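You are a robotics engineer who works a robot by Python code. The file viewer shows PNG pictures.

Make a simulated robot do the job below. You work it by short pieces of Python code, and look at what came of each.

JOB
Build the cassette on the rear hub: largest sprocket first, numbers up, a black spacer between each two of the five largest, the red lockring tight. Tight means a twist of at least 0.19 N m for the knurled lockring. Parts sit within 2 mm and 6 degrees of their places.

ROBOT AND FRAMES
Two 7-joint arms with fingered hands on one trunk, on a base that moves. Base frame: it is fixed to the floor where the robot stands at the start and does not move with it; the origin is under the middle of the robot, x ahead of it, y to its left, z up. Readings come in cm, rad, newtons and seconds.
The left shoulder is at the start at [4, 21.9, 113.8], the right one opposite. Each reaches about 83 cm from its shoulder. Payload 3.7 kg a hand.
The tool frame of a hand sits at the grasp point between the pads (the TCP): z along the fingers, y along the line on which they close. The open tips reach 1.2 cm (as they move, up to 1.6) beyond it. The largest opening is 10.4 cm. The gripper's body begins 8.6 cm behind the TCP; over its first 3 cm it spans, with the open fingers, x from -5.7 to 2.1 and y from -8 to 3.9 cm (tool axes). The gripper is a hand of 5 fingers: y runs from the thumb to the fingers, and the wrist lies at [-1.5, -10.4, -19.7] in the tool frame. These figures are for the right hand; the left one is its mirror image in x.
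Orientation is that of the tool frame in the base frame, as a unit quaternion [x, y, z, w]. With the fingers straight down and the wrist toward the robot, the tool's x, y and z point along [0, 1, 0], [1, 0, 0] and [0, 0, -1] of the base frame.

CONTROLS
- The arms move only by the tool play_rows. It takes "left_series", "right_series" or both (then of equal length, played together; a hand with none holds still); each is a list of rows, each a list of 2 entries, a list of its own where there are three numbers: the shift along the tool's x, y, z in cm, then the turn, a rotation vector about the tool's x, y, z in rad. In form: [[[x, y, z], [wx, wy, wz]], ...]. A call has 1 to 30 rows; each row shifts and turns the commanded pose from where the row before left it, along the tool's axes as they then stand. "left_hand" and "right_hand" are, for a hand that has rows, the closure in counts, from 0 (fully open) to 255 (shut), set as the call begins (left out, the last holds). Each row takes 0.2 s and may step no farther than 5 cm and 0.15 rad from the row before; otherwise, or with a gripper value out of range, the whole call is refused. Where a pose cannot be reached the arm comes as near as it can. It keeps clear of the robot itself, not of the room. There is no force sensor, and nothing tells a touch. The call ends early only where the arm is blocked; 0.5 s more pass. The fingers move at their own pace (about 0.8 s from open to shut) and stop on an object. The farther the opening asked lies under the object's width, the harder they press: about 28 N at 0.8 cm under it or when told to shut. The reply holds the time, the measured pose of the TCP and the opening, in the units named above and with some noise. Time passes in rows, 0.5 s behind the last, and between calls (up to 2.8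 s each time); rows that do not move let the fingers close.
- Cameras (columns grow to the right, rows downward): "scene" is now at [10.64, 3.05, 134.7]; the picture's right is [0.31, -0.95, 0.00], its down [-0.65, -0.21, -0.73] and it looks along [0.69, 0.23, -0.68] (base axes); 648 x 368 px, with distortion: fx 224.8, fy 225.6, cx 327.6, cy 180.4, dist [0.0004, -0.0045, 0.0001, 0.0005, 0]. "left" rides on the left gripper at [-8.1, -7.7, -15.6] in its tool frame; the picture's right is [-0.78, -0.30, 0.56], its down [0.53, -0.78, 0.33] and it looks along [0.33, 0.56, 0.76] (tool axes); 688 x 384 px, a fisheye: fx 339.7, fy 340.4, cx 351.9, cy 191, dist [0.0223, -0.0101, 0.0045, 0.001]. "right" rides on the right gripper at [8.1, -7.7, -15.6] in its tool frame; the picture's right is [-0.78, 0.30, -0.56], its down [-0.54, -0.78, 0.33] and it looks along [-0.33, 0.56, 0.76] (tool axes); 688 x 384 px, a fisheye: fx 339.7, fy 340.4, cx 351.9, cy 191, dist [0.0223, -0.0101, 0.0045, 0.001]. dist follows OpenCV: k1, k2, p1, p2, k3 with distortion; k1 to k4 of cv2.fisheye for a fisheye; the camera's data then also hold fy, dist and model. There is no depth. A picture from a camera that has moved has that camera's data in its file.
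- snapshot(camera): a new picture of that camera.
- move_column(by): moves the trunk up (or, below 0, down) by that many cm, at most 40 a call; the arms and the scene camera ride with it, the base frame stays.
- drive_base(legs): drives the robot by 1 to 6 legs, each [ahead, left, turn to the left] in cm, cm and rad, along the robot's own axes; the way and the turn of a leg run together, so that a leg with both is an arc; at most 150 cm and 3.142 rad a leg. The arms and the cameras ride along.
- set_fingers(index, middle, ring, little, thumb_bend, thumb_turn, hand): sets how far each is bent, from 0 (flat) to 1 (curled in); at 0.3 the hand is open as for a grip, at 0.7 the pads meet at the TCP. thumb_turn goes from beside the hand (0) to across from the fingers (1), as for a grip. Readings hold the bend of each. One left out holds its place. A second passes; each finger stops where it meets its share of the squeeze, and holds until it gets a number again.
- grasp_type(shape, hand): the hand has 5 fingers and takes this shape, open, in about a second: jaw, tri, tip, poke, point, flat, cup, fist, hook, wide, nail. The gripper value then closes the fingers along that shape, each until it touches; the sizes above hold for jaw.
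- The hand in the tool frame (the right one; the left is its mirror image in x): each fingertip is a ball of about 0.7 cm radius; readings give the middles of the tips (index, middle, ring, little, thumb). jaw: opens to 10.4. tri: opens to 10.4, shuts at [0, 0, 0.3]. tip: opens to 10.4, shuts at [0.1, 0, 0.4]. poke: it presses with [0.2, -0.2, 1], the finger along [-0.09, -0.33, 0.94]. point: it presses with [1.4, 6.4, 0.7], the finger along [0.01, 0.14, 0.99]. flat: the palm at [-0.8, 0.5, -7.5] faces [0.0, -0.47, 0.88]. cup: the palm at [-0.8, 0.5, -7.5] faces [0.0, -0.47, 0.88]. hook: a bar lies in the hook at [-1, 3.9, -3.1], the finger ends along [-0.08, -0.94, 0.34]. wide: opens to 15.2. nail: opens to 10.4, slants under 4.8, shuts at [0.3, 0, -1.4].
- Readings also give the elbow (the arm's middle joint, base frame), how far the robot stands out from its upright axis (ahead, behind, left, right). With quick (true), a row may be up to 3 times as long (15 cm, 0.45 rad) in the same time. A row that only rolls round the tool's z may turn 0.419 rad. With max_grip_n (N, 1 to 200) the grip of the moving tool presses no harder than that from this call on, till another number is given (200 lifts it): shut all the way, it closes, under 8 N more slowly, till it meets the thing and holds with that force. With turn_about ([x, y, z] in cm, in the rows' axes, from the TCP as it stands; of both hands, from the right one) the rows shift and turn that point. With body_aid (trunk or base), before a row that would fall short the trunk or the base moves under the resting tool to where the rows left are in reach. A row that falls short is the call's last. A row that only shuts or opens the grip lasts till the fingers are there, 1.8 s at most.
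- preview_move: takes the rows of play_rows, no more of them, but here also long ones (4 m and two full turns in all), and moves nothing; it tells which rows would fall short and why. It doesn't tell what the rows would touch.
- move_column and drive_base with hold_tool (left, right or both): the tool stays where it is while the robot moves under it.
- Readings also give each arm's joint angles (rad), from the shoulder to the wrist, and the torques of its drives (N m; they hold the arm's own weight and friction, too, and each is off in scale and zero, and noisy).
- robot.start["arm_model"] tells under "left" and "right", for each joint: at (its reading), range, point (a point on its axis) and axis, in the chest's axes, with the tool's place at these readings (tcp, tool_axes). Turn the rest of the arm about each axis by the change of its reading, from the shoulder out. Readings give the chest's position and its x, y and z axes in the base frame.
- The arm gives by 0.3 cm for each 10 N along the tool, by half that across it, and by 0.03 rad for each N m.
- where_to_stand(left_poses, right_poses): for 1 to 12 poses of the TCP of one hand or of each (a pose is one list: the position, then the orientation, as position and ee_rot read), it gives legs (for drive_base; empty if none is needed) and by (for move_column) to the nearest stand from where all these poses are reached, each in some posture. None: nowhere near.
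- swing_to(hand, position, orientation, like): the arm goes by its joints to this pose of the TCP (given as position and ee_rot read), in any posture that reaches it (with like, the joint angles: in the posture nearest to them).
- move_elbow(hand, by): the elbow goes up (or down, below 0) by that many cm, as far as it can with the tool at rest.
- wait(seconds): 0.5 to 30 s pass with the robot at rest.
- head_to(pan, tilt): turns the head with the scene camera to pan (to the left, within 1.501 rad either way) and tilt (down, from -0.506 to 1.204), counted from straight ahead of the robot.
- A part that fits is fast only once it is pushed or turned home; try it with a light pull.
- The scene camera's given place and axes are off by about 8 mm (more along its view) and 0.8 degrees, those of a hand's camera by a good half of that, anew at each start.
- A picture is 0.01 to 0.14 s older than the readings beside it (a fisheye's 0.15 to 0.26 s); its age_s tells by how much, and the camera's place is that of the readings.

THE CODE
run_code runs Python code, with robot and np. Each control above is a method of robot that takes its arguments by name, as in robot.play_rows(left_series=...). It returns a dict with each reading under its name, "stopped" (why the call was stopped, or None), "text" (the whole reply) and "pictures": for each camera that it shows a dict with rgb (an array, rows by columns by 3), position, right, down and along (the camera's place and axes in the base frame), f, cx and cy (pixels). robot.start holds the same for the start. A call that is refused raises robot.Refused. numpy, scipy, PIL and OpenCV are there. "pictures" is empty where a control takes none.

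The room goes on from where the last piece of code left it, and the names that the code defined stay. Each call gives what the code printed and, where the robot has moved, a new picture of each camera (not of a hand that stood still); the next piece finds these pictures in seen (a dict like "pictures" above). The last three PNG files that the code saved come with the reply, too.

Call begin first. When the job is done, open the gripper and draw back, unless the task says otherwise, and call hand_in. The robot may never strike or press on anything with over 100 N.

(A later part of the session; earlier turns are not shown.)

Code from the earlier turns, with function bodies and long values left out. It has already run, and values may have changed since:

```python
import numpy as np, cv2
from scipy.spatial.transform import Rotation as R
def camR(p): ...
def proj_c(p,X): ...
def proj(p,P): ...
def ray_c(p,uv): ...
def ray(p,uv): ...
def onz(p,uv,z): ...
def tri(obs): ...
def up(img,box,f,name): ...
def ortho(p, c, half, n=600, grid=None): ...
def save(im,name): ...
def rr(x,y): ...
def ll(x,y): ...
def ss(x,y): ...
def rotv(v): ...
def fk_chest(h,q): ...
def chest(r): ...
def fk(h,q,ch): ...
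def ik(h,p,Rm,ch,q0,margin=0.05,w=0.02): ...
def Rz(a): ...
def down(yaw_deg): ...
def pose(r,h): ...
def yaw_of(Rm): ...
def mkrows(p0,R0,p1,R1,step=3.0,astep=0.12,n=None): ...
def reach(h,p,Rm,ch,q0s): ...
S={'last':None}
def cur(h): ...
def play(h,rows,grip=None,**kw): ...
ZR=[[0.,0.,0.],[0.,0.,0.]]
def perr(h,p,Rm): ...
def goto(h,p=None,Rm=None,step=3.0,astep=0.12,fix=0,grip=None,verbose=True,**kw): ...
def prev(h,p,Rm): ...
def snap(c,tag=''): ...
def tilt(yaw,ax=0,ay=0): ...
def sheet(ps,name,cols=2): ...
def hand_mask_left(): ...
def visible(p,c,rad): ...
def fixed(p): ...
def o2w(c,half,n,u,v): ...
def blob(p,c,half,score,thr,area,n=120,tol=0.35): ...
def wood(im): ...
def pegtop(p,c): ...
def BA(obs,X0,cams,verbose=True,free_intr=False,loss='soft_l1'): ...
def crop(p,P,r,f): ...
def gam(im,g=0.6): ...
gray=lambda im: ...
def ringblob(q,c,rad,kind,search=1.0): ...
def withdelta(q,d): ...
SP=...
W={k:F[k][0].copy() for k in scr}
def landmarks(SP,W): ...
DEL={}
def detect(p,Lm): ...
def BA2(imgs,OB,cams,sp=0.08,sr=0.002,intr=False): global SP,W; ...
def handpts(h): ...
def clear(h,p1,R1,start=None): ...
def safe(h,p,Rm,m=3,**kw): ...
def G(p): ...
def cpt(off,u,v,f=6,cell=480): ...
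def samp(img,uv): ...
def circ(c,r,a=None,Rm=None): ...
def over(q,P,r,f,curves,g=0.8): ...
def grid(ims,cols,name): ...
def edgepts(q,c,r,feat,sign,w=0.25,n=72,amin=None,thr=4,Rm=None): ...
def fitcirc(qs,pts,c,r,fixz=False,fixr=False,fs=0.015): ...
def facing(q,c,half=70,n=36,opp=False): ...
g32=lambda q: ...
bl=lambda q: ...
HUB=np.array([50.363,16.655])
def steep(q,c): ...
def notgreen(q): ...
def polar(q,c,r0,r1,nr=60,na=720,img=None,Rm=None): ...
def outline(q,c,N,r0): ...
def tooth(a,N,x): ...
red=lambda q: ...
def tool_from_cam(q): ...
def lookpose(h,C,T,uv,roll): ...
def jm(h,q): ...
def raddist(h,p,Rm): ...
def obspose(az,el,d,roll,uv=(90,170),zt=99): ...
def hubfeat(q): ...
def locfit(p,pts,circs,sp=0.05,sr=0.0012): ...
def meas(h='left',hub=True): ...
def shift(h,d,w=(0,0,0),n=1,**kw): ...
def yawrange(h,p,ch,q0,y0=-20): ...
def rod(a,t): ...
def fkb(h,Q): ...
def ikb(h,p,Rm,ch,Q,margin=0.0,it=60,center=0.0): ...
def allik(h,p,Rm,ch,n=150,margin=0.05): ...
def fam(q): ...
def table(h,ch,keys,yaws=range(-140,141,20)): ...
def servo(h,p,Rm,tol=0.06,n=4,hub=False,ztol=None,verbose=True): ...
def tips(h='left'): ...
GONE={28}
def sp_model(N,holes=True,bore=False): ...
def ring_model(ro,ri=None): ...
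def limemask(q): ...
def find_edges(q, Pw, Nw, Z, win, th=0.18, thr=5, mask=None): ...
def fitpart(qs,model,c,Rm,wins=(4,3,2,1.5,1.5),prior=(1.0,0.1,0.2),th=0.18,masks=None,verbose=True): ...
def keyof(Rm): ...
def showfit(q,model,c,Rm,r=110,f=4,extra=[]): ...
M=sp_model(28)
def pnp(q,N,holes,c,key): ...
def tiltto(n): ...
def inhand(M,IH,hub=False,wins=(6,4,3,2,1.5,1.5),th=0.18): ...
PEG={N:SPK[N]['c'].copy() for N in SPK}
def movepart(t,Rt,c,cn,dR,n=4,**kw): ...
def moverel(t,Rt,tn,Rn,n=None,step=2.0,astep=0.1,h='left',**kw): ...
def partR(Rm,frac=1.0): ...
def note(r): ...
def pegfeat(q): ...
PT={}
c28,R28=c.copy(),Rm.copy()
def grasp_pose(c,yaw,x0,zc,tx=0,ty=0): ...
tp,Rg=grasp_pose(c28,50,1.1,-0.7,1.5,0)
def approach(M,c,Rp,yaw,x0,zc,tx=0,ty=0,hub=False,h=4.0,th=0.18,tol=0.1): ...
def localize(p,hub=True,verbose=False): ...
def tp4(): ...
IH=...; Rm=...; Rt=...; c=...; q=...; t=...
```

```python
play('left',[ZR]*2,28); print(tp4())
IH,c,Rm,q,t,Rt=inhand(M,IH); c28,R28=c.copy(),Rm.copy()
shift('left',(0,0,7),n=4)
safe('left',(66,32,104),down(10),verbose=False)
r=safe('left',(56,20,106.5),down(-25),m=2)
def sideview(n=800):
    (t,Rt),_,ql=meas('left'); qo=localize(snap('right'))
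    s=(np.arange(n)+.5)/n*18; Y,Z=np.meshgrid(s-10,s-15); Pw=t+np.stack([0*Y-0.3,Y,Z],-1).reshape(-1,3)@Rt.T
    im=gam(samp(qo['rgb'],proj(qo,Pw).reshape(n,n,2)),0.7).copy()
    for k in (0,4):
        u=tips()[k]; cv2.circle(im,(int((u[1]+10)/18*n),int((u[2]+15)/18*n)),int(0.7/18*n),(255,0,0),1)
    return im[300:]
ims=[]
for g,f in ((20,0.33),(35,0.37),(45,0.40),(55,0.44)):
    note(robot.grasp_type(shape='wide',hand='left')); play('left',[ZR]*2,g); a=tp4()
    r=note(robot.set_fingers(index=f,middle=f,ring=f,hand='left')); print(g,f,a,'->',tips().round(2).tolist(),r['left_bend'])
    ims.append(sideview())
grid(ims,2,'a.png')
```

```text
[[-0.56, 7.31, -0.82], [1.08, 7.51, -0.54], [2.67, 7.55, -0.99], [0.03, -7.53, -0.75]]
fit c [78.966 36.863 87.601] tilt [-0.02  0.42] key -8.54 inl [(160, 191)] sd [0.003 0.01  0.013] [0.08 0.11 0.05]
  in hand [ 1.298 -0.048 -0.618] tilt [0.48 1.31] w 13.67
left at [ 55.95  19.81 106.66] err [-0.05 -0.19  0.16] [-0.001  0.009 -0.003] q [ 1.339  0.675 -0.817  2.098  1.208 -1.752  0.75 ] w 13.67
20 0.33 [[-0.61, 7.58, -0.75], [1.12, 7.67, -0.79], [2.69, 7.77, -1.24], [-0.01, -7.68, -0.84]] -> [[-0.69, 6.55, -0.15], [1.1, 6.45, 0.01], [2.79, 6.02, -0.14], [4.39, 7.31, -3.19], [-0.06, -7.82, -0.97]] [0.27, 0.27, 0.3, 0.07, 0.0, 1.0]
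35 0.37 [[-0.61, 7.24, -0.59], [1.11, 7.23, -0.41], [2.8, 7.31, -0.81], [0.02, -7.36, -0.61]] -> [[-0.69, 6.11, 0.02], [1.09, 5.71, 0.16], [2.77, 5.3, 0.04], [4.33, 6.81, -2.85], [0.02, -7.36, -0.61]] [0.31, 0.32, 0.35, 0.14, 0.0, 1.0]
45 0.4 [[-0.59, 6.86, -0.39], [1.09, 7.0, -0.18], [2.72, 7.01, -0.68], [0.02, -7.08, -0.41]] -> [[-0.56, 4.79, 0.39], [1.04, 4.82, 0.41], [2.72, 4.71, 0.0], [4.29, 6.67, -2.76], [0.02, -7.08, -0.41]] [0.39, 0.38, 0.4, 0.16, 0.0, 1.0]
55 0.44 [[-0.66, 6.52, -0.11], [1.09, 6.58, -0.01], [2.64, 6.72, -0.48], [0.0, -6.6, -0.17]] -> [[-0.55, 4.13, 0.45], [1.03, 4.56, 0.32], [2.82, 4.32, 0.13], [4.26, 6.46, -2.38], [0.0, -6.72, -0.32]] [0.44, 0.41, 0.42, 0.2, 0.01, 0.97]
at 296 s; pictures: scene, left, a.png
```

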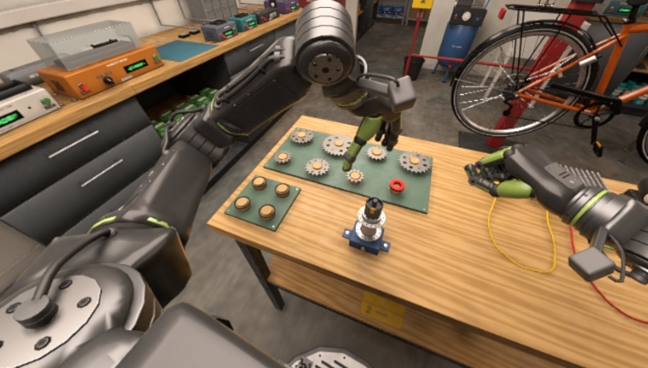

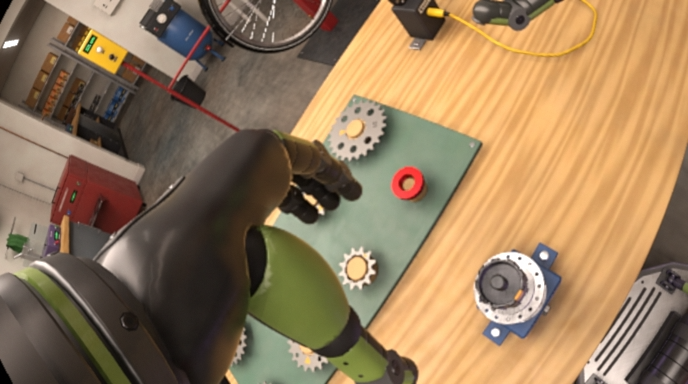

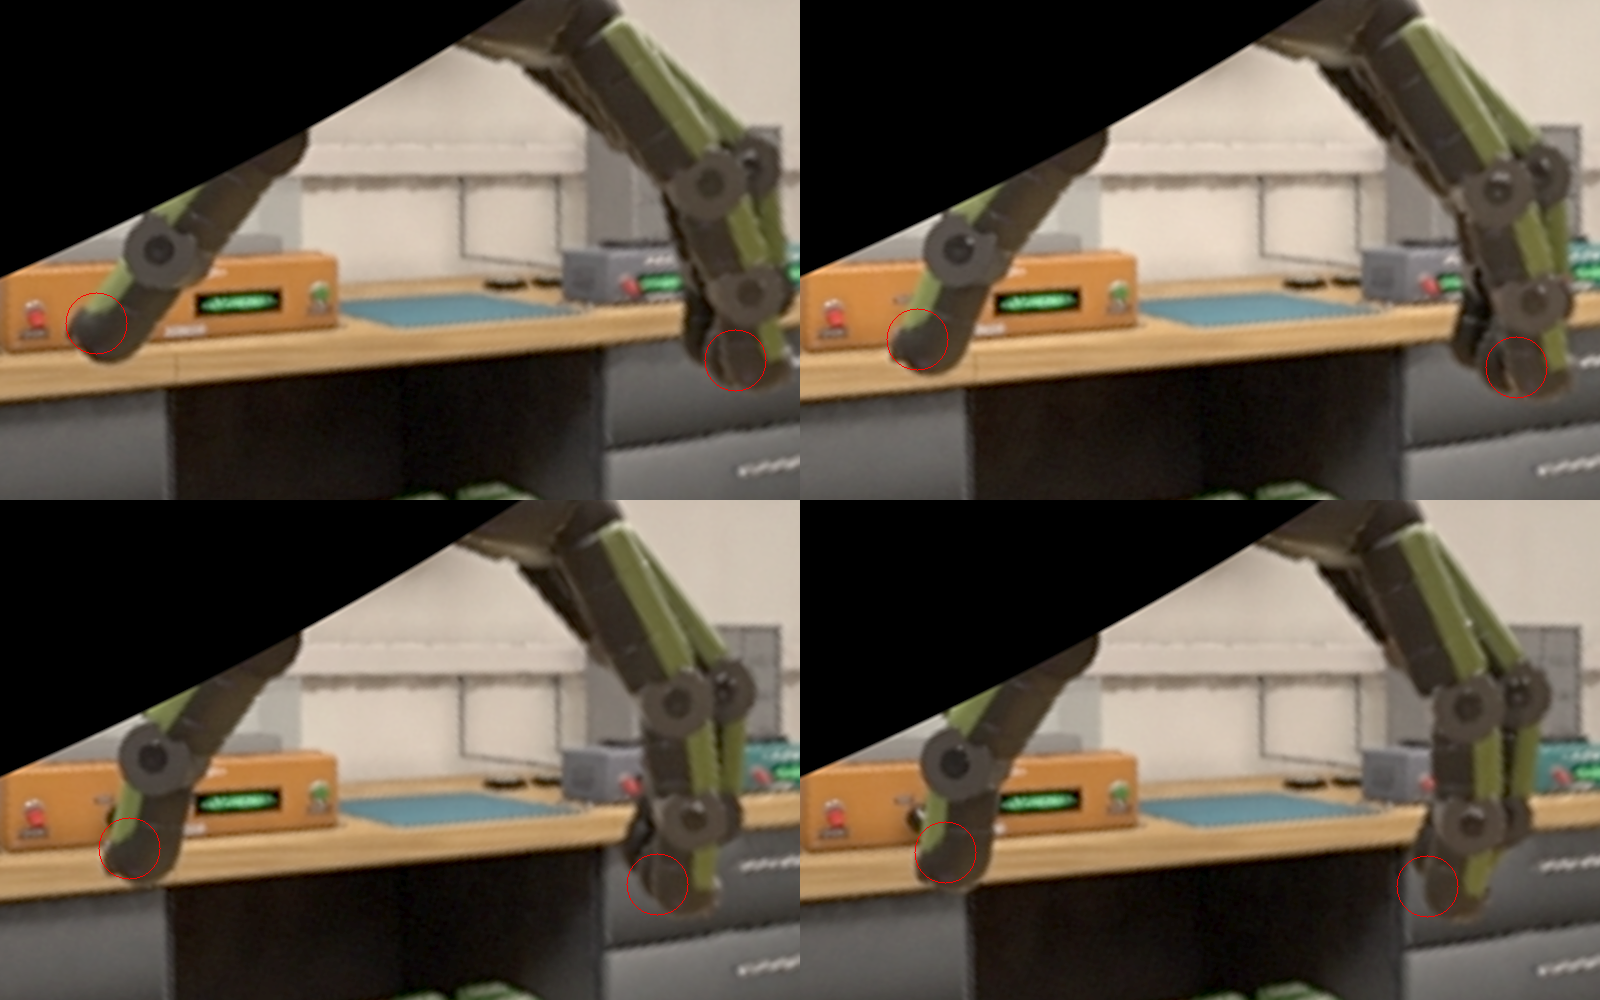

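```python
note(robot.grasp_type(shape='wide',hand='left')); play('left',[ZR]*2,40); print(tp4())
safe('left',(68,32,103),down(15),m=2,verbose=False)
IH,c,Rm,q,t,Rt=approach(M,c28,R28,50,0.7,-0.7,2,0)
moverel(t,Rt,t+Rt@[0,0.25,0],Rt,n=1)
r=play('left',[ZR]*2,58,max_grip_n=6); print(tp4())
IH,c,Rm,q,t,Rt=inhand(M,IH)
r=note(robot.set_fingers(index=0.5,middle=0.5,ring=0.5,hand='left')); print(tp4(),r['left_bend'])
r=note(robot.wait(seconds=1)); print(tp4(),r['left_bend'])
IH,c,Rm,q,t,Rt=inhand(M,IH)
```

```text
[[-0.65, 6.95, -0.45], [1.1, 7.24, -0.32], [2.81, 7.22, -0.68], [-0.04, -7.07, -0.52]]
approach 4 part [78.959 36.871 87.625] -8.5 in hand [ 0.679  0.044 -0.803] [0.4 1.9]
[[-0.66, 6.57, -0.1], [1.11, 6.45, 0.01], [2.78, 6.22, -0.06], [-0.04, -6.32, -0.08]]
fit c [79.21  37.051 87.626] tilt [-0.32  0.15] key -8.49 inl [(162, 190)] sd [0.003 0.008 0.013] [0.08 0.12 0.05]
  in hand [ 0.609  0.125 -0.793] tilt [0.48 1.75] w 11.95
[[-0.66, 6.32, -0.11], [1.16, 6.31, -0.02], [2.98, 5.78, 0.03], [0.01, -6.37, -0.07]] [0.29, 0.28, 0.31, 0.29, 0.17, 0.97]
[[-0.66, 6.32, -0.11], [1.16, 6.31, -0.02], [2.98, 5.78, 0.03], [0.01, -6.37, -0.07]] [0.29, 0.28, 0.31, 0.29, 0.18, 0.97]
fit c [79.218 37.052 87.662] tilt [-0.1   0.01] key -7.75 inl [(161, 188)] sd [0.003 0.008 0.012] [0.08 0.11 0.05]
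  in hand [ 0.579  0.05  -0.795] tilt [0.33 1.66] w 11.22
at 311 s; pictures: scene, left
```

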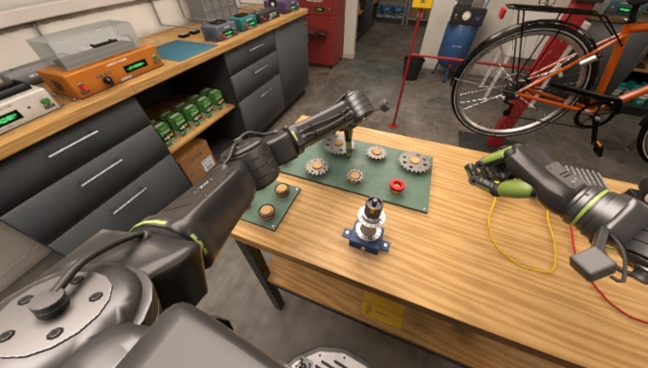

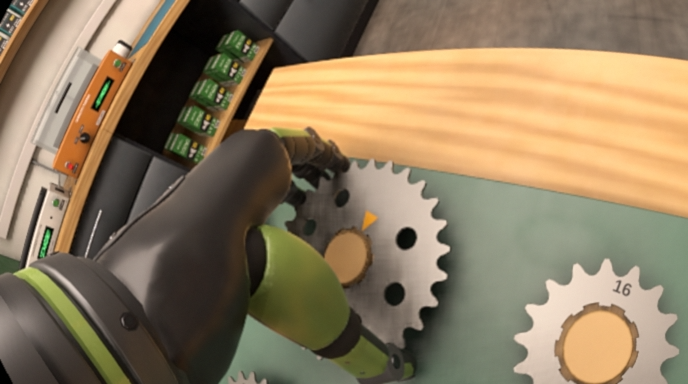

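```python
moverel(t,Rt,t+np.r_[PT[28][:2],88.0]-c,Rt,n=2)
IH,c,Rm,q,t,Rt=inhand(M,IH); print(tp4())
for i in range(3):
    if np.linalg.norm(Rm[:2,2])>0.06: break
    note(robot.wait(seconds=3)); IH,c,Rm,q,t,Rt=inhand(M,IH); print(tp4())
```

```text
fit c [79.248 37.022 87.74 ] tilt [ 0.47 -0.73] key -7.6 inl [(165, 187)] sd [0.003 0.009 0.013] [0.08 0.12 0.04]
  in hand [ 0.565  0.071 -0.731] tilt [-0.73  1.53] w 11.21
[[-0.66, 6.32, -0.11], [1.16, 6.31, -0.02], [2.95, 5.88, -0.04], [-0.11, -6.29, -0.1]]
fit c [79.255 36.996 87.749] tilt [ 0.42 -0.7 ] key -7.63 inl [(164, 184)] sd [0.003 0.009 0.013] [0.08 0.11 0.05]
  in hand [ 0.564  0.069 -0.732] tilt [-0.69  1.52] w 11.21
[[-0.66, 6.32, -0.11], [1.16, 6.31, -0.02], [2.95, 5.88, -0.04], [-0.11, -6.29, -0.1]]
fit c [79.256 36.996 87.748] tilt [ 0.46 -0.72] key -7.62 inl [(164, 188)] sd [0.003 0.009 0.013] [0.08 0.11 0.04]
  in hand [ 0.565  0.069 -0.733] tilt [-0.73  1.53] w 11.21
[[-0.66, 6.32, -0.11], [1.16, 6.31, -0.02], [2.95, 5.88, -0.04], [-0.11, -6.29, -0.1]]
fit c [79.256 36.994 87.752] tilt [ 0.4  -0.73] key -7.63 inl [(163, 188)] sd [0.003 0.009 0.013] [0.08 0.12 0.05]
  in hand [ 0.564  0.067 -0.734] tilt [-0.68  1.48] w 11.21
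[[-0.66, 6.32, -0.11], [1.16, 6.31, -0.02], [2.95, 5.88, -0.04], [-0.11, -6.29, -0.1]]
at 321 s; pictures: scene
```

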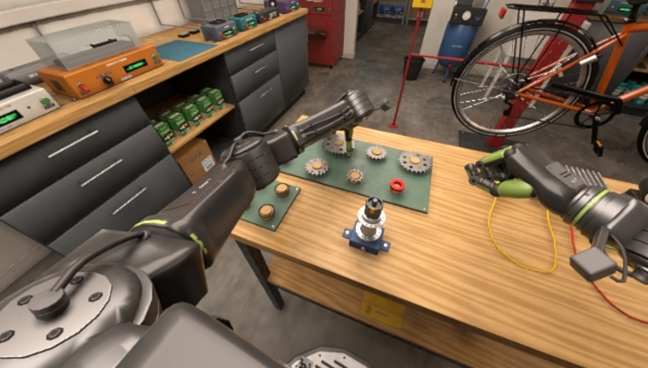

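```python
for z in (88.05,88.6):
    moverel(t,Rt,t+np.r_[PT[28][:2],z]-c,Rt,n=2)
    IH,c,Rm,q,t,Rt=inhand(M,IH); print(tp4())
    if np.linalg.norm(Rm[:2,2])>0.06: break
note(robot.wait(seconds=2)); IH,c,Rm,q,t,Rt=inhand(M,IH); print(tp4())
```

```text
fit c [79.15  36.784 88.069] tilt [ 0.7  -0.79] key -7.54 inl [(142, 175)] sd [0.003 0.01  0.015] [0.09 0.14 0.05]
  in hand [ 0.566  0.079 -0.723] tilt [-0.94  1.59] w 11.21
[[-0.66, 6.32, -0.11], [1.16, 6.31, -0.02], [2.95, 5.88, -0.04], [-0.11, -6.29, -0.1]]
fit c [79.163 36.931 88.696] tilt [ 0.51 -0.74] key -7.63 inl [(164, 189)] sd [0.003 0.009 0.014] [0.08 0.13 0.05]
  in hand [ 0.567  0.076 -0.72 ] tilt [-0.71  1.47] w 11.21
[[-0.66, 6.32, -0.11], [1.16, 6.31, -0.02], [2.95, 5.88, -0.04], [-0.11, -6.29, -0.1]]
fit c [79.133 36.892 88.719] tilt [ 0.48 -0.74] key -7.64 inl [(163, 189)] sd [0.003 0.009 0.014] [0.08 0.13 0.05]
  in hand [ 0.567  0.077 -0.717] tilt [-0.68  1.45] w 11.21
[[-0.66, 6.32, -0.11], [1.16, 6.31, -0.02], [2.95, 5.88, -0.04], [-0.11, -6.29, -0.1]]
at 325 s; pictures: scene, left
```

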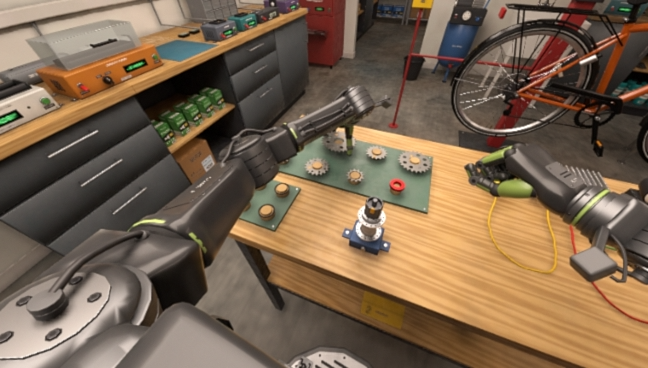

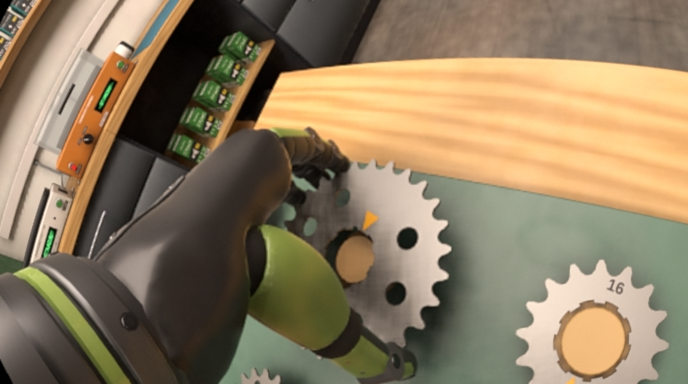

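```python
def turnrows(t,Rt,c,cn,dR,n):
    rv=R.from_matrix(dR).as_rotvec(); rows=[]; p0,R0=t,Rt
    for i in range(1,n+1):
        D=rotv(rv*i/n); p1=c+(np.array(cn)-c)*i/n+D@(t-c); R1=D@Rt
        rows+=mkrows(p0,R0,p1,R1,n=1); p0,R0=p1,R1
    return rows
def carry(t,Rt,c,cn,dR,step=2.0,astep=0.09,n=None,check=True):
    n=n or max(1,int(np.ceil(max(np.linalg.norm(np.array(cn)-c)/step,np.linalg.norm(R.from_matrix(dR).as_rotvec())/astep))))
    rows=turnrows(t,Rt,c,cn,dR,n)
    for i in range(0,len(rows),30):
        if check and n>3:
            tx=robot.preview_move(left_series=rows[i:i+30])['text']
            if not tx.startswith('every row'): raise RuntimeError(tx)
        r=play('left',rows[i:i+30])
        if r['stopped']: break
    return r
def aimR(Rm,key): return Rz(np.radians(key))@Rm.T
def setdown(M,IH,c,Rm,t,Rt,xy,ztop,th=0.18,hover=1.0):
    for z,tol in ((ztop+hover,0.09),):
        for i in range(5):
            e=np.r_[xy,z]-c
            if np.linalg.norm(e[:2])<tol and abs(e[2])<0.25 and np.linalg.norm(Rm[:2,2])<0.02: break
            carry(t,Rt,c,np.r_[xy,z],partR(Rm),step=1.0); IH,c,Rm,q,t,Rt=inhand(M,IH,th=th)
    for i in range(3):
        carry(t,Rt,c,np.r_[xy,ztop+0.08],partR(Rm),step=0.4); IH,c,Rm,q,t,Rt=inhand(M,IH,th=th)
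        if c[2]<ztop+0.2: break
    return IH,c,Rm,q,t,Rt
carry(t,Rt,c,np.r_[PT[28][:2],88.9],Rz(np.radians(-85))@partR(Rm))
IH,c,Rm,q,t,Rt=inhand(M,IH); print(tp4())
IH,c,Rm,q,t,Rt=setdown(M,IH,c,Rm,t,Rt,PT[28][:2],87.62)
```

```text
fit c [79.176 36.897 88.68 ] tilt [-0.06 -0.24] key -92.62 inl [(148, 184)] sd [0.009 0.003 0.014] [0.15 0.09 0.05]
  in hand [ 0.569  0.078 -0.701] tilt [-1.    1.52] w 11.21
[[-0.7, 6.33, -0.14], [1.16, 6.31, -0.02], [2.95, 5.88, -0.04], [-0.11, -6.29, -0.1]]
fit c [79.184 36.841 87.866] tilt [-0.11 -0.17] key -92.61 inl [(156, 189)] sd [0.009 0.003 0.015] [0.15 0.09 0.05]
  in hand [ 0.563  0.069 -0.716] tilt [-0.97  1.53] w 11.21
fit c [79.23  36.87  87.816] tilt [-0.18 -0.17] key -92.61 inl [(157, 187)] sd [0.009 0.003 0.015] [0.16 0.09 0.05]
  in hand [ 0.562  0.069 -0.718] tilt [-0.97  1.47] w 11.21
at 331 s; pictures: scene, left
```

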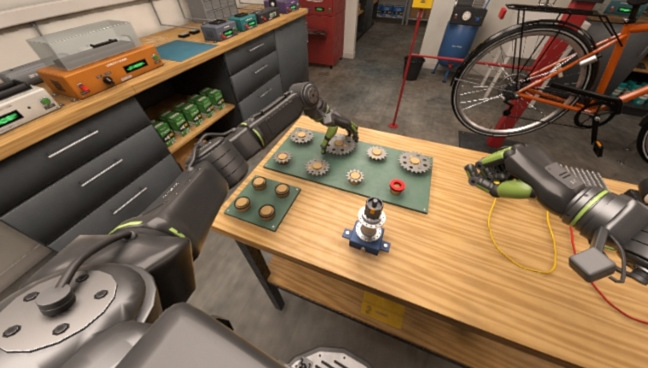

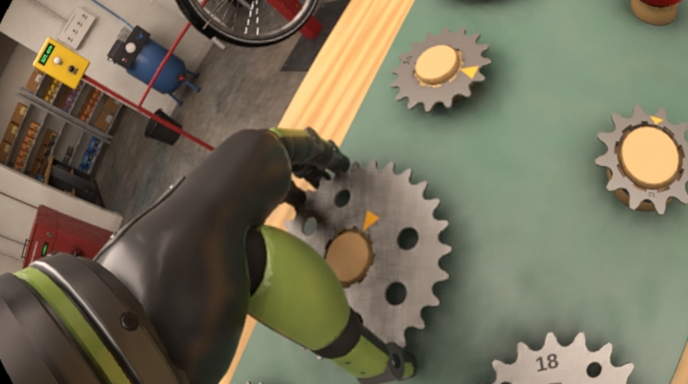

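```python
shift('left',(0,0,-0.15))
r=play('left',[ZR]*2,38); print(r['left_shape'],tp4())
IH,c,Rm,q,t,Rt=inhand(M,IH); c28,R28=c.copy(),Rm.copy()
shift('left',(0,0,3.5),n=3)
IH,c,Rm,q,t,Rt=approach(M,c28,R28,42,0.65,-0.78,1.8,0)
moverel(t,Rt,t+Rt@[0,0.1,0],Rt,n=1)
r=play('left',[ZR]*2,58,max_grip_n=6); print(tp4())
r=note(robot.set_fingers(index=0.5,middle=0.5,ring=0.5,hand='left')); r=note(robot.wait(seconds=0.5)); print(tp4(),r['left_bend'])
IH,c,Rm,q,t,Rt=inhand(M,IH)
def liftcheck(M,IH,c,Rm,t,Rt,xy,ztop,th=0.18):
    z0=IH[0][2]
    for z in (ztop+0.4,ztop+1.1):
        moverel(t,Rt,t+np.r_[xy,z]-c,Rt,n=2); note(robot.wait(seconds=1))
        IH,c,Rm,q,t,Rt=inhand(M,IH,th=th); print(tp4())
        if np.linalg.norm(Rm[:2,2])>0.06 or abs(IH[0][2]-z0)>0.2: print('UNSTEADY'); break
    return IH,c,Rm,q,t,Rt
IH,c,Rm,q,t,Rt=liftcheck(M,IH,c,Rm,t,Rt,PT[28][:2],87.62)
```

```text
wide [[-0.71, 7.06, -0.49], [1.11, 7.23, -0.27], [2.84, 7.29, -0.72], [-0.06, -7.23, -0.66]]
fit c [79.191 36.813 87.653] tilt [ 0.27 -0.09] key -92.58 inl [(175, 203)] sd [0.009 0.003 0.014] [0.14 0.08 0.04]
  in hand [ 0.585  0.057 -0.807] tilt [-0.99  1.44] w 12.97
approach 2 part [79.166 36.789 87.671] -92.5 in hand [ 0.669  0.042 -0.726] [0.4 1.8]
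[[-0.64, 6.54, -0.08], [1.12, 6.52, -0.04], [2.71, 6.71, -0.25], [0.0, -6.68, -0.11]]
[[-0.83, 6.02, 0.09], [1.18, 5.98, 0.18], [2.86, 5.72, -0.01], [-0.09, -6.7, -0.24]] [0.3, 0.3, 0.32, 0.21, 0.11, 0.97]
fit c [79.034 36.713 87.632] tilt [0.11 0.23] key -92.08 inl [(136, 186)] sd [0.003 0.009 0.012] [0.1  0.11 0.05]
  in hand [ 0.686 -0.276 -0.545] tilt [0.11 1.84] w 11.32
fit c [79.107 36.741 87.689] tilt [-0.48 -1.31] key -91.61 inl [(151, 189)] sd [0.003 0.008 0.012] [0.1  0.1  0.05]
  in hand [ 0.656 -0.361 -0.349] tilt [-0.71  0.45] w 11.27
[[-0.81, 6.02, 0.17], [1.23, 5.85, 0.2], [2.87, 5.7, 0.03], [-0.09, -6.77, -0.15]]
fit c [79.215 36.689 89.062] tilt [ 2.97 -0.54] key -91.22 inl [(31, 64)] sd [0.007 0.017 0.019] [0.2  0.21 0.09]
  in hand [ 0.495 -0.457 -0.693] tilt [-2.3   3.59] w 10.85
[[-0.84, 5.84, 0.27], [1.16, 5.31, 0.17], [2.93, 5.31, -0.04], [0.02, -6.48, -0.21]]
at 347 s; pictures: scene, left
```

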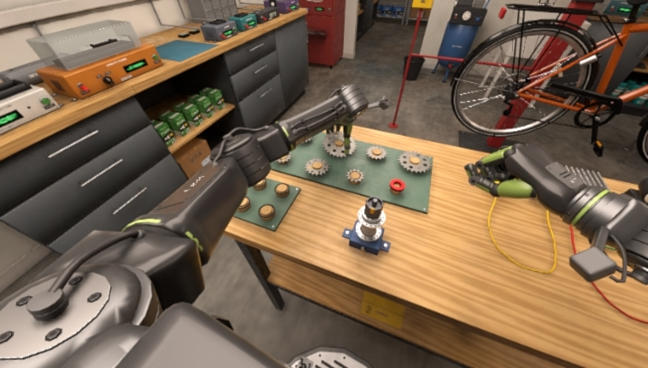

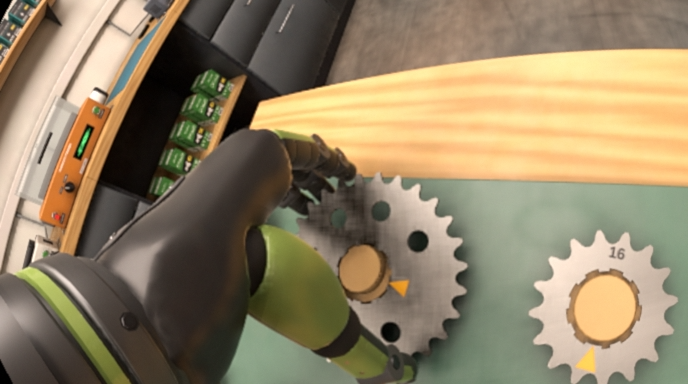

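```python
def multifit(q,M,c,Rm,th=0.18,tries=None):
    best=None; m=[limemask(q)]
    for dz in (0,0.4,-0.4,0.8):
        for tl in ((0,0),(6,0),(-6,0),(0,6),(0,-6)):
            c1,R1=fitpart([q],M,np.array(c)+[0,0,dz],rotv(np.radians([*tl,0]))@Rm,wins=(6,4,2.5,1.5),th=th,masks=m,verbose=False)
            e,n2,ok,wall,g=find_edges(q,c1+M[0]@R1.T,M[1]@R1.T,R1[:,2],1.5,th,mask=m[0])
            sc_=(ok&(np.abs(((e-proj(q,c1+M[0]@R1.T))*n2).sum(1))<0.5)).sum()
            if best is None or sc_>best[0]: best=(sc_,c1,R1)
            if best[0]>0.42*len(M[0]): break
        if best[0]>0.42*len(M[0]): break
    return fitpart([q],M,best[1],best[2],th=th,wins=(2,1.5))
c,Rm=multifit(q,M,np.r_[PT[28][:2],87.65],Rz(np.radians(-92)))
print(Rt.T@(c-t)); print(t+tips()@Rt.T)
save(showfit(q,M,c,Rm,extra=[circ(PT[28],1.41)]),'a.png')
```

```text
fit c [78.948 36.549 87.945] tilt [-6.99 -9.72] key -91.0 inl [(153, 185)] sd [0.003 0.006 0.011] [0.13 0.14 0.06]
[ 0.567 -0.783  0.415]
[[84.815 39.913 88.289]
 [83.084 41.048 88.375]
 [81.899 42.362 88.588]
 [81.739 44.039 90.931]
 [75.057 32.329 88.397]]
at 347 s; pictures: a.png
```

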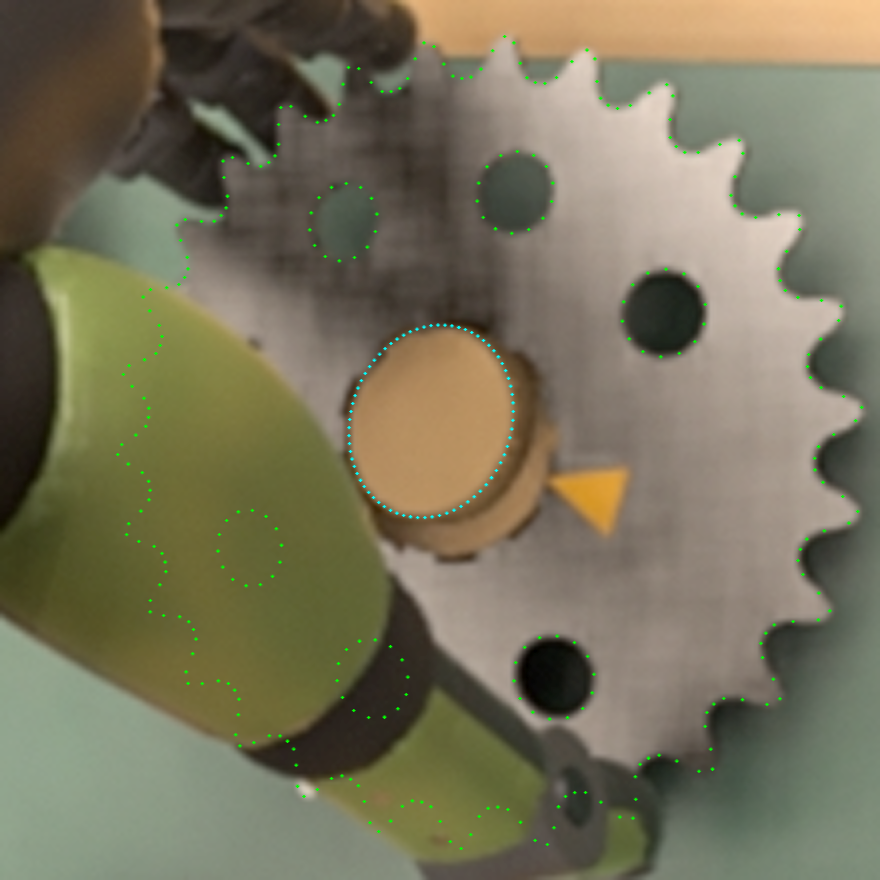

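```python
IH=(Rt.T@(c-t),Rt.T@Rm)
r=note(robot.set_fingers(thumb_bend=0.0,hand='left')); print(tp4())
IH,c,Rm,q,t,Rt=inhand(M,IH)
piv=t+Rt@tips()[1]; th_=t+Rt@tips()[4]; ang=np.arcsin((th_[2]-87.15)/np.linalg.norm(th_-piv))-np.arcsin((th_[2]-piv[2])/np.linalg.norm(th_-piv))
dR=rotv(Rt[:,0]*-np.arcsin((th_[2]-87.15)/np.linalg.norm(th_-piv))); print(piv+dR@(th_-piv))
if (piv+dR@(th_-piv))[2]<th_[2] and np.linalg.norm(Rm[:2,2])>0.1:
    cw,Rw=c.copy(),Rm.copy()
    carry(t,Rt,piv,piv,dR,n=4)
    (t,Rt),_,q=meas('left',False); c,Rm=multifit(q,M,cw,Rw); IH=(Rt.T@(c-t),Rt.T@Rm); print(IH[0]); print(t+tips()@Rt.T)
save(showfit(q,M,c,Rm,extra=[circ(PT[28],1.41)]),'a.png')
```

```text
[[-0.84, 5.84, 0.27], [1.16, 5.31, 0.17], [2.93, 5.31, -0.04], [0.23, -7.67, -0.72]]
fit c [78.945 36.55  87.968] tilt [-7.5  -9.68] key -91.05 inl [(163, 198)] sd [0.003 0.006 0.01 ] [0.11 0.16 0.06]
  in hand [ 0.563 -0.792  0.416] tilt [ -2.11 -10.34] w 12.08
[74.056 31.729 87.151]
fit c [78.899 36.537 87.952] tilt [ -8.86 -10.1 ] key -90.97 inl [(165, 195)] sd [0.003 0.007 0.008] [0.1  0.09 0.05]
[ 0.594 -0.817 -0.426]
[[84.83  39.93  88.37 ]
 [83.093 41.058 88.391]
 [81.885 42.351 88.608]
 [81.484 43.799 91.072]
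 [74.219 31.304 87.033]]
at 350 s; pictures: scene, left, a.png
```

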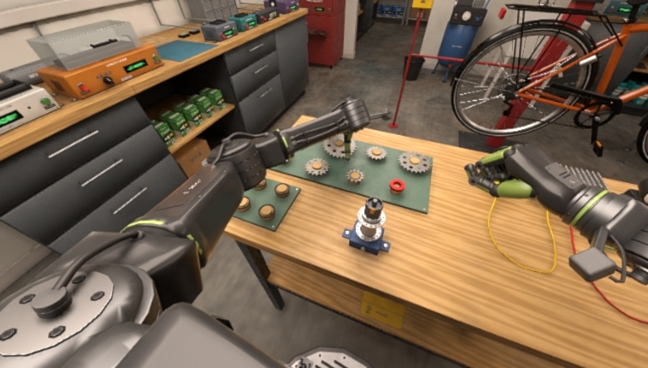

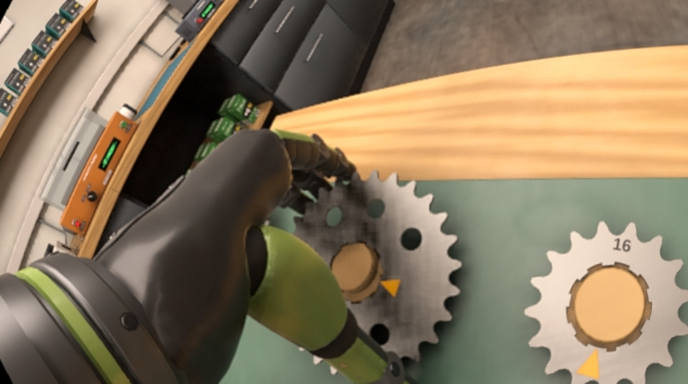

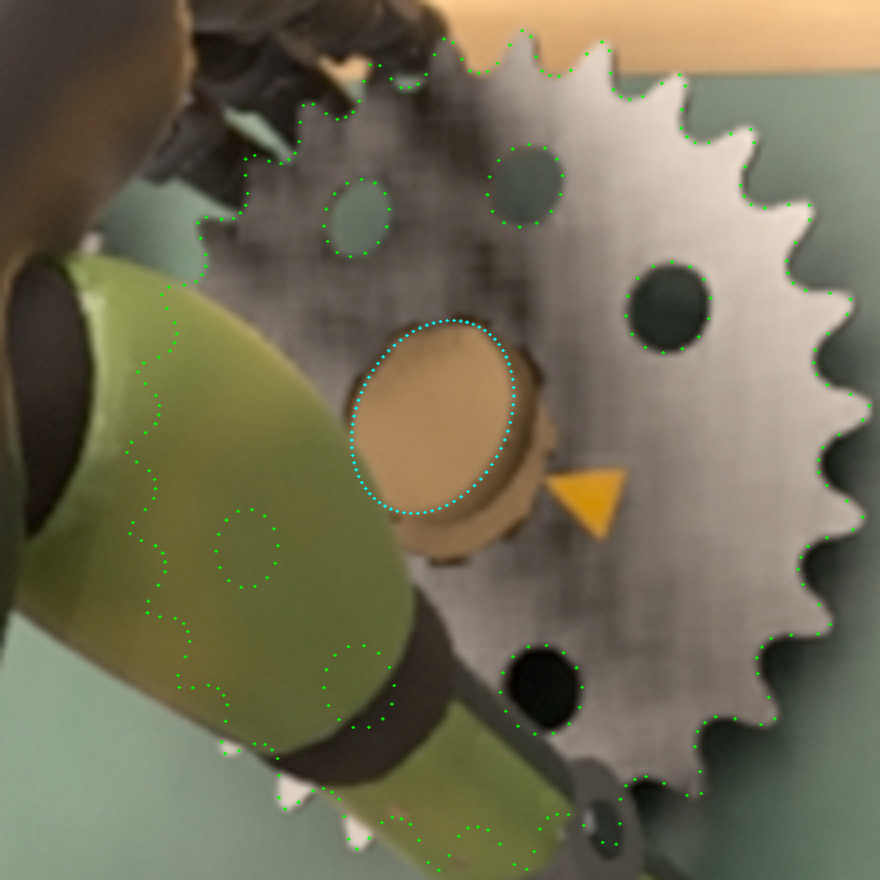

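```python
piv=t+Rt@tips()[1]
carry(t,Rt,piv,piv,rotv(Rt[:,0]*-0.012),n=1)
r=note(robot.set_fingers(thumb_bend=0.24,hand='left')); print(tp4())
IH,c,Rm,q,t,Rt=inhand(M,IH); print(t+tips()@Rt.T)
e=np.r_[PT[28][:2]-c[:2],0]; print(e)
shift('left',e*1.1,n=2)
IH,c,Rm,q,t,Rt=inhand(M,IH); print(tp4())
```

```text
[[-0.84, 5.84, 0.27], [1.16, 5.31, 0.17], [2.93, 5.31, -0.04], [0.32, -6.57, -0.09]]
fit c [78.841 36.514 87.914] tilt [-11.47 -12.86] key -90.04 inl [(155, 193)] sd [0.003 0.007 0.008] [0.1  0.09 0.06]
  in hand [ 0.672 -0.789 -0.397] tilt [-1.71 -7.5 ] w 10.94
[[84.8   39.82  88.387]
 [83.064 40.95  88.403]
 [81.857 42.243 88.617]
 [81.446 43.688 91.081]
 [74.869 32.49  86.619]]
[0.326 0.362 0.   ]
fit c [79.016 36.637 88.073] tilt [-16.82 -14.34] key -92.8 inl [(47, 95)] sd [0.006 0.014 0.015] [0.19 0.13 0.1 ]
  in hand [ 0.59  -0.997 -0.426] tilt [  0.74 -12.97] w 10.88
[[-0.84, 5.84, 0.27], [1.16, 5.31, 0.17], [2.93, 5.31, -0.04], [0.31, -6.47, -0.14]]
at 352 s; pictures: scene, left
```

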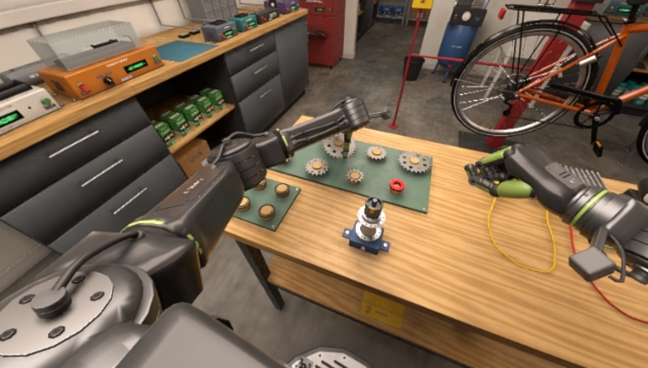

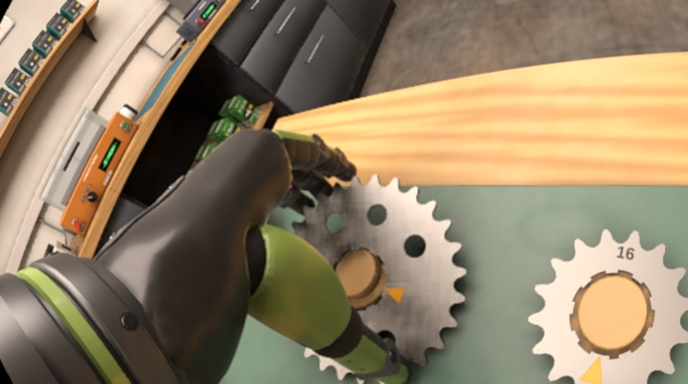

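```python
c,Rm=multifit(q,M,np.array([78.84,36.5,87.9]),tiltto([-0.2,-0.22,0.95])@Rz(np.radians(-90)))
IH=(Rt.T@(c-t),Rt.T@Rm); print(IH[0]); print(t+tips()@Rt.T)
rim=c+circ([0,0,0],5.65)@Rm.T; print('low',rim[rim[:,2].argmin()],'high',rim[rim[:,2].argmax()])
print('tips in plate frame',((t+tips()@Rt.T)-c)@Rm)
save(showfit(q,M,c,Rm,extra=[circ(PT[28],1.41)]),'a.png')
```

```text
fit c [78.846 36.517 87.897] tilt [-11.61 -12.78] key -89.97 inl [(170, 201)] sd [0.003 0.006 0.007] [0.11 0.07 0.05]
[ 0.613 -1.23  -0.287]
[[85.073 40.157 88.523]
 [83.335 41.284 88.539]
 [82.126 42.576 88.751]
 [81.72  44.03  91.212]
 [75.223 32.857 86.877]]
low [75.292 32.469 86.194] high [82.401 40.566 89.599]
tips in plate frame [[-3.683  6.054 -1.477]
 [-4.785  4.304 -1.361]
 [-6.093  3.103 -1.201]
 [-8.069  3.125  0.903]
 [ 3.795 -3.583  0.579]]
at 352 s; pictures: a.png
```

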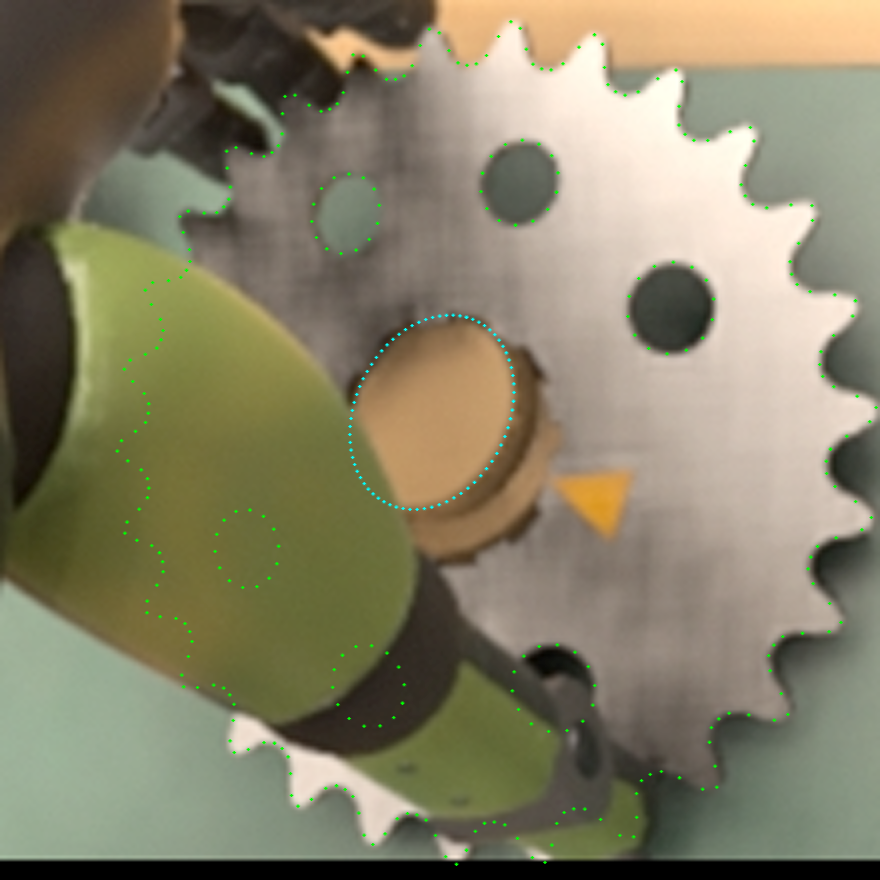

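```python
cw,Rw=c.copy(),Rm.copy()
r=note(robot.set_fingers(index=0.18,middle=0.2,ring=0.2,hand='left'))
shift('left',(0,0,1.0),n=2); r=play('left',[ZR]*2,38); print(tp4())
shift('left',(0,0,4),n=3)
(t,Rt),_,q=meas('left',False); c,Rm=multifit(q,M,cw,Rw)
def grasp_pose(c,yaw,x0,zc,tx=0,ty=0,Rp=None):
    Rg=down(yaw)@rotv(np.radians([-tx,0,0]))@rotv(np.radians([0,ty,0]))
    if Rp is not None and np.linalg.norm(Rp[:2,2])>0.05: Rg=tiltto(Rp[:,2])@Rg
    return np.array(c)-Rg@[x0,0,zc],Rg
def approach(M,c,Rp,yaw,x0,zc,tx=0,ty=0,hub=False,h=4.0,th=0.18,tol=0.1):
    tp,Rg=grasp_pose(c,yaw,x0,zc,tx,ty,Rp); up_=-Rg[:,2]
    tx_=prev('left',tp,Rg)
    if not tx_.startswith('every row'): raise RuntimeError(tx_)
    goto('left',tp+up_*h,Rg,step=2.5,verbose=False)
    t,Rt,q=servo('left',tp+up_*h,Rg,0.2,hub=hub,verbose=False)
    for hh in (1.2,0):
        c1,R1=fitpart([q],M,c,Rp,th=th,verbose=False)
        tp1=tp+c1-c
        if np.linalg.norm(c1-c)>0.35: print('part fit off',c1-c); tp1=tp
        moverel(t,Rt,tp1+up_*hh,Rg,step=0.8); (t,Rt),_,q=meas('left',hub)
    for i in range(7):
        c1,R1=fitpart([q],M,c,Rp,th=th,verbose=False); tp1=tp+c1-c; e=Rg.T@(tp1-t)
        if np.linalg.norm(c1-c)>0.35: print('part fit off',c1-c); break
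        if (np.linalg.norm(e[:2])<tol and abs(e[2])<tol*0.8) or i==6: break
        moverel(t,Rt,tp1,Rg,n=1); (t,Rt),_,q=meas('left',hub)
    IH=(Rt.T@(c1-t),Rt.T@R1); print('approach',i,'part',c1,round(keyof(R1),1),'in hand',IH[0],np.degrees(IH[1][:2,2]).round(1))
    return IH,c1,R1,q,t,Rt
print('downhill az',np.degrees(np.arctan2(Rm[1,2],Rm[0,2])))
goto('left',c+[-1,-1,7],down(-10),verbose=False)
IH,c,Rm,q,t,Rt=approach(M,c,Rm,-38,0.65,-0.75,1.8,0); print(t+tips()@Rt.T)
```

```text
[[-0.57, 7.07, -0.53], [1.14, 7.21, -0.34], [2.77, 7.26, -0.82], [-0.06, -7.14, -0.48]]
fit c [78.823 36.493 87.967] tilt [-11.29 -12.57] key -90.11 inl [(177, 216)] sd [0.003 0.007 0.011] [0.13 0.18 0.07]
downhill az -131.94411497091644
approach 1 part [78.827 36.468 87.827] -90.3 in hand [ 0.615 -0.028 -0.736] [-0.   1.9]
[[83.686 31.157 87.678]
 [84.844 32.395 88.003]
 [85.735 33.5   88.94 ]
 [85.866 34.471 91.241]
 [72.966 40.474 86.991]]
at 362 s; pictures: scene, left
```

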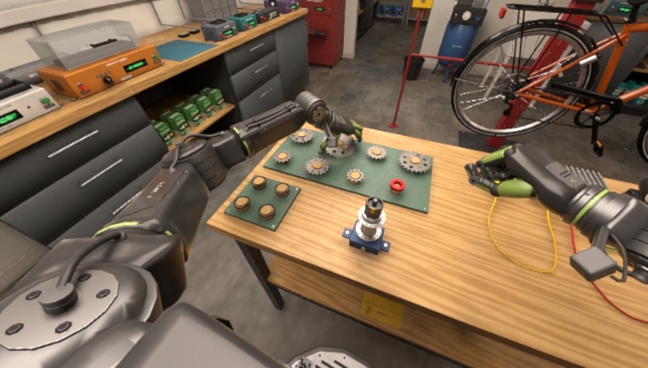

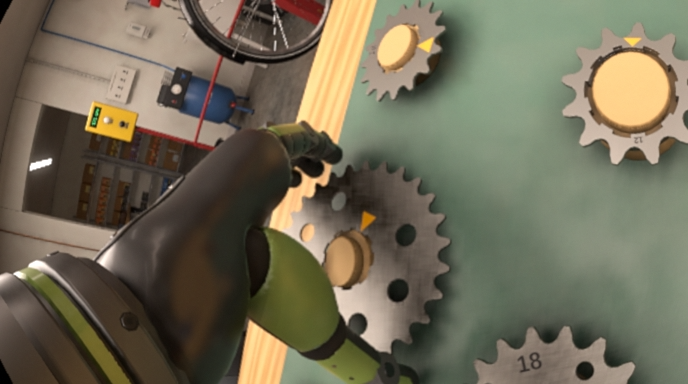

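```python
def contacts(IH):
    P=(tips()-IH[0])@IH[1]; 
    print('  r',np.linalg.norm(P[:,:2],axis=1)[[0,1,2,4]].round(2),'depth',(-P[:,2]-0.09)[[0,1,2,4]].round(2),'bend',S['last']['left_bend'])
r=play('left',[ZR]*2,57,max_grip_n=6); print(tp4())
r=note(robot.set_fingers(index=0.55,middle=0.55,ring=0.55,thumb_bend=0.55,hand='left')); print(tp4()); r=note(robot.wait(seconds=1)); print(tp4())
IH,c,Rm,q,t,Rt=inhand(M,IH); contacts(IH)
```

```text
[[-0.62, 6.31, -0.05], [1.07, 6.38, 0.03], [2.72, 6.06, 0.06], [-0.02, -6.31, -0.06]]
[[-0.58, 6.27, -0.02], [1.07, 6.29, 0.13], [2.78, 5.97, 0.03], [0.0, -6.41, -0.09]]
[[-0.58, 6.27, -0.02], [1.07, 6.29, 0.13], [2.78, 5.97, 0.03], [0.0, -6.41, -0.09]]
fit c [78.776 36.518 87.826] tilt [-11.57 -11.99] key -89.9 inl [(157, 192)] sd [0.01  0.004 0.01 ] [0.1  0.08 0.06]
  in hand [ 0.671  0.006 -0.53 ] tilt [0.19 1.71] w 11.23
  r [6.4  6.31 6.34 6.43] depth [0.24 0.38 0.29 0.54] bend [0.29, 0.28, 0.3, 0.3, 0.38, 0.97]
at 366 s; pictures: scene, left
```

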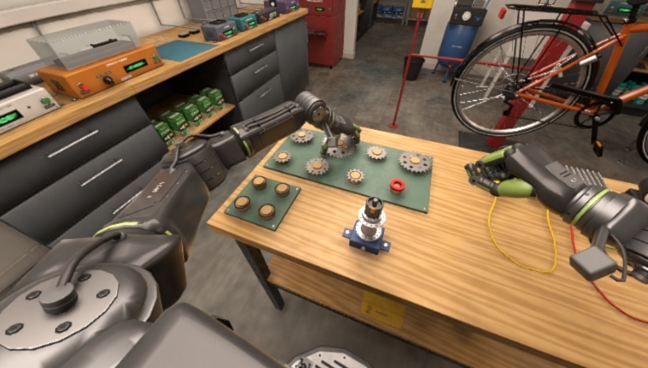

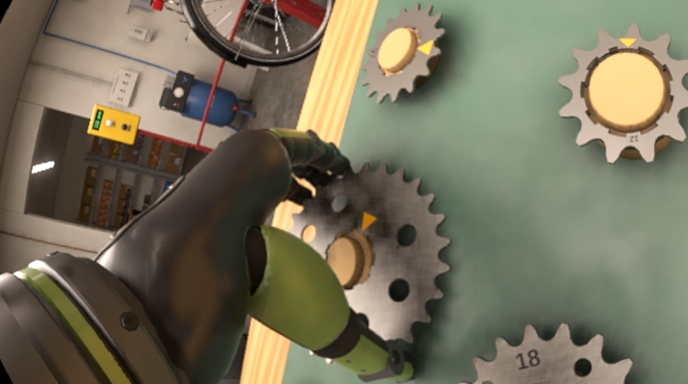

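```python
carry(t,Rt,c,c+[0,0,0.33],partR(Rm,0.5),n=3)
IH,c,Rm,q,t,Rt=inhand(M,IH); contacts(IH)
if np.linalg.norm(IH[1][:2,2])<0.1 and c[2]>88.0:
    carry(t,Rt,c,np.r_[PT[28][:2],88.1],partR(Rm,0.3),n=2)
    IH,c,Rm,q,t,Rt=inhand(M,IH); contacts(IH)
    if np.linalg.norm(c[:2]-PT[28][:2])<0.17:
        carry(t,Rt,c,np.r_[PT[28][:2],87.8],partR(Rm,1),n=3)
        IH,c,Rm,q,t,Rt=inhand(M,IH); contacts(IH)
```

```text
fit c [78.848 36.611 87.896] tilt [-7.79 -7.94] key -90.73 inl [(155, 191)] sd [0.01  0.003 0.011] [0.11 0.08 0.06]
  in hand [ 0.652  0.02  -0.456] tilt [-2.45  1.4 ] w 11.19
  r [6.38 6.29 6.32 6.49] depth [0.14 0.36 0.34 0.51] bend [0.29, 0.28, 0.3, 0.3, 0.38, 0.97]
at 367 s; pictures: scene, left
```

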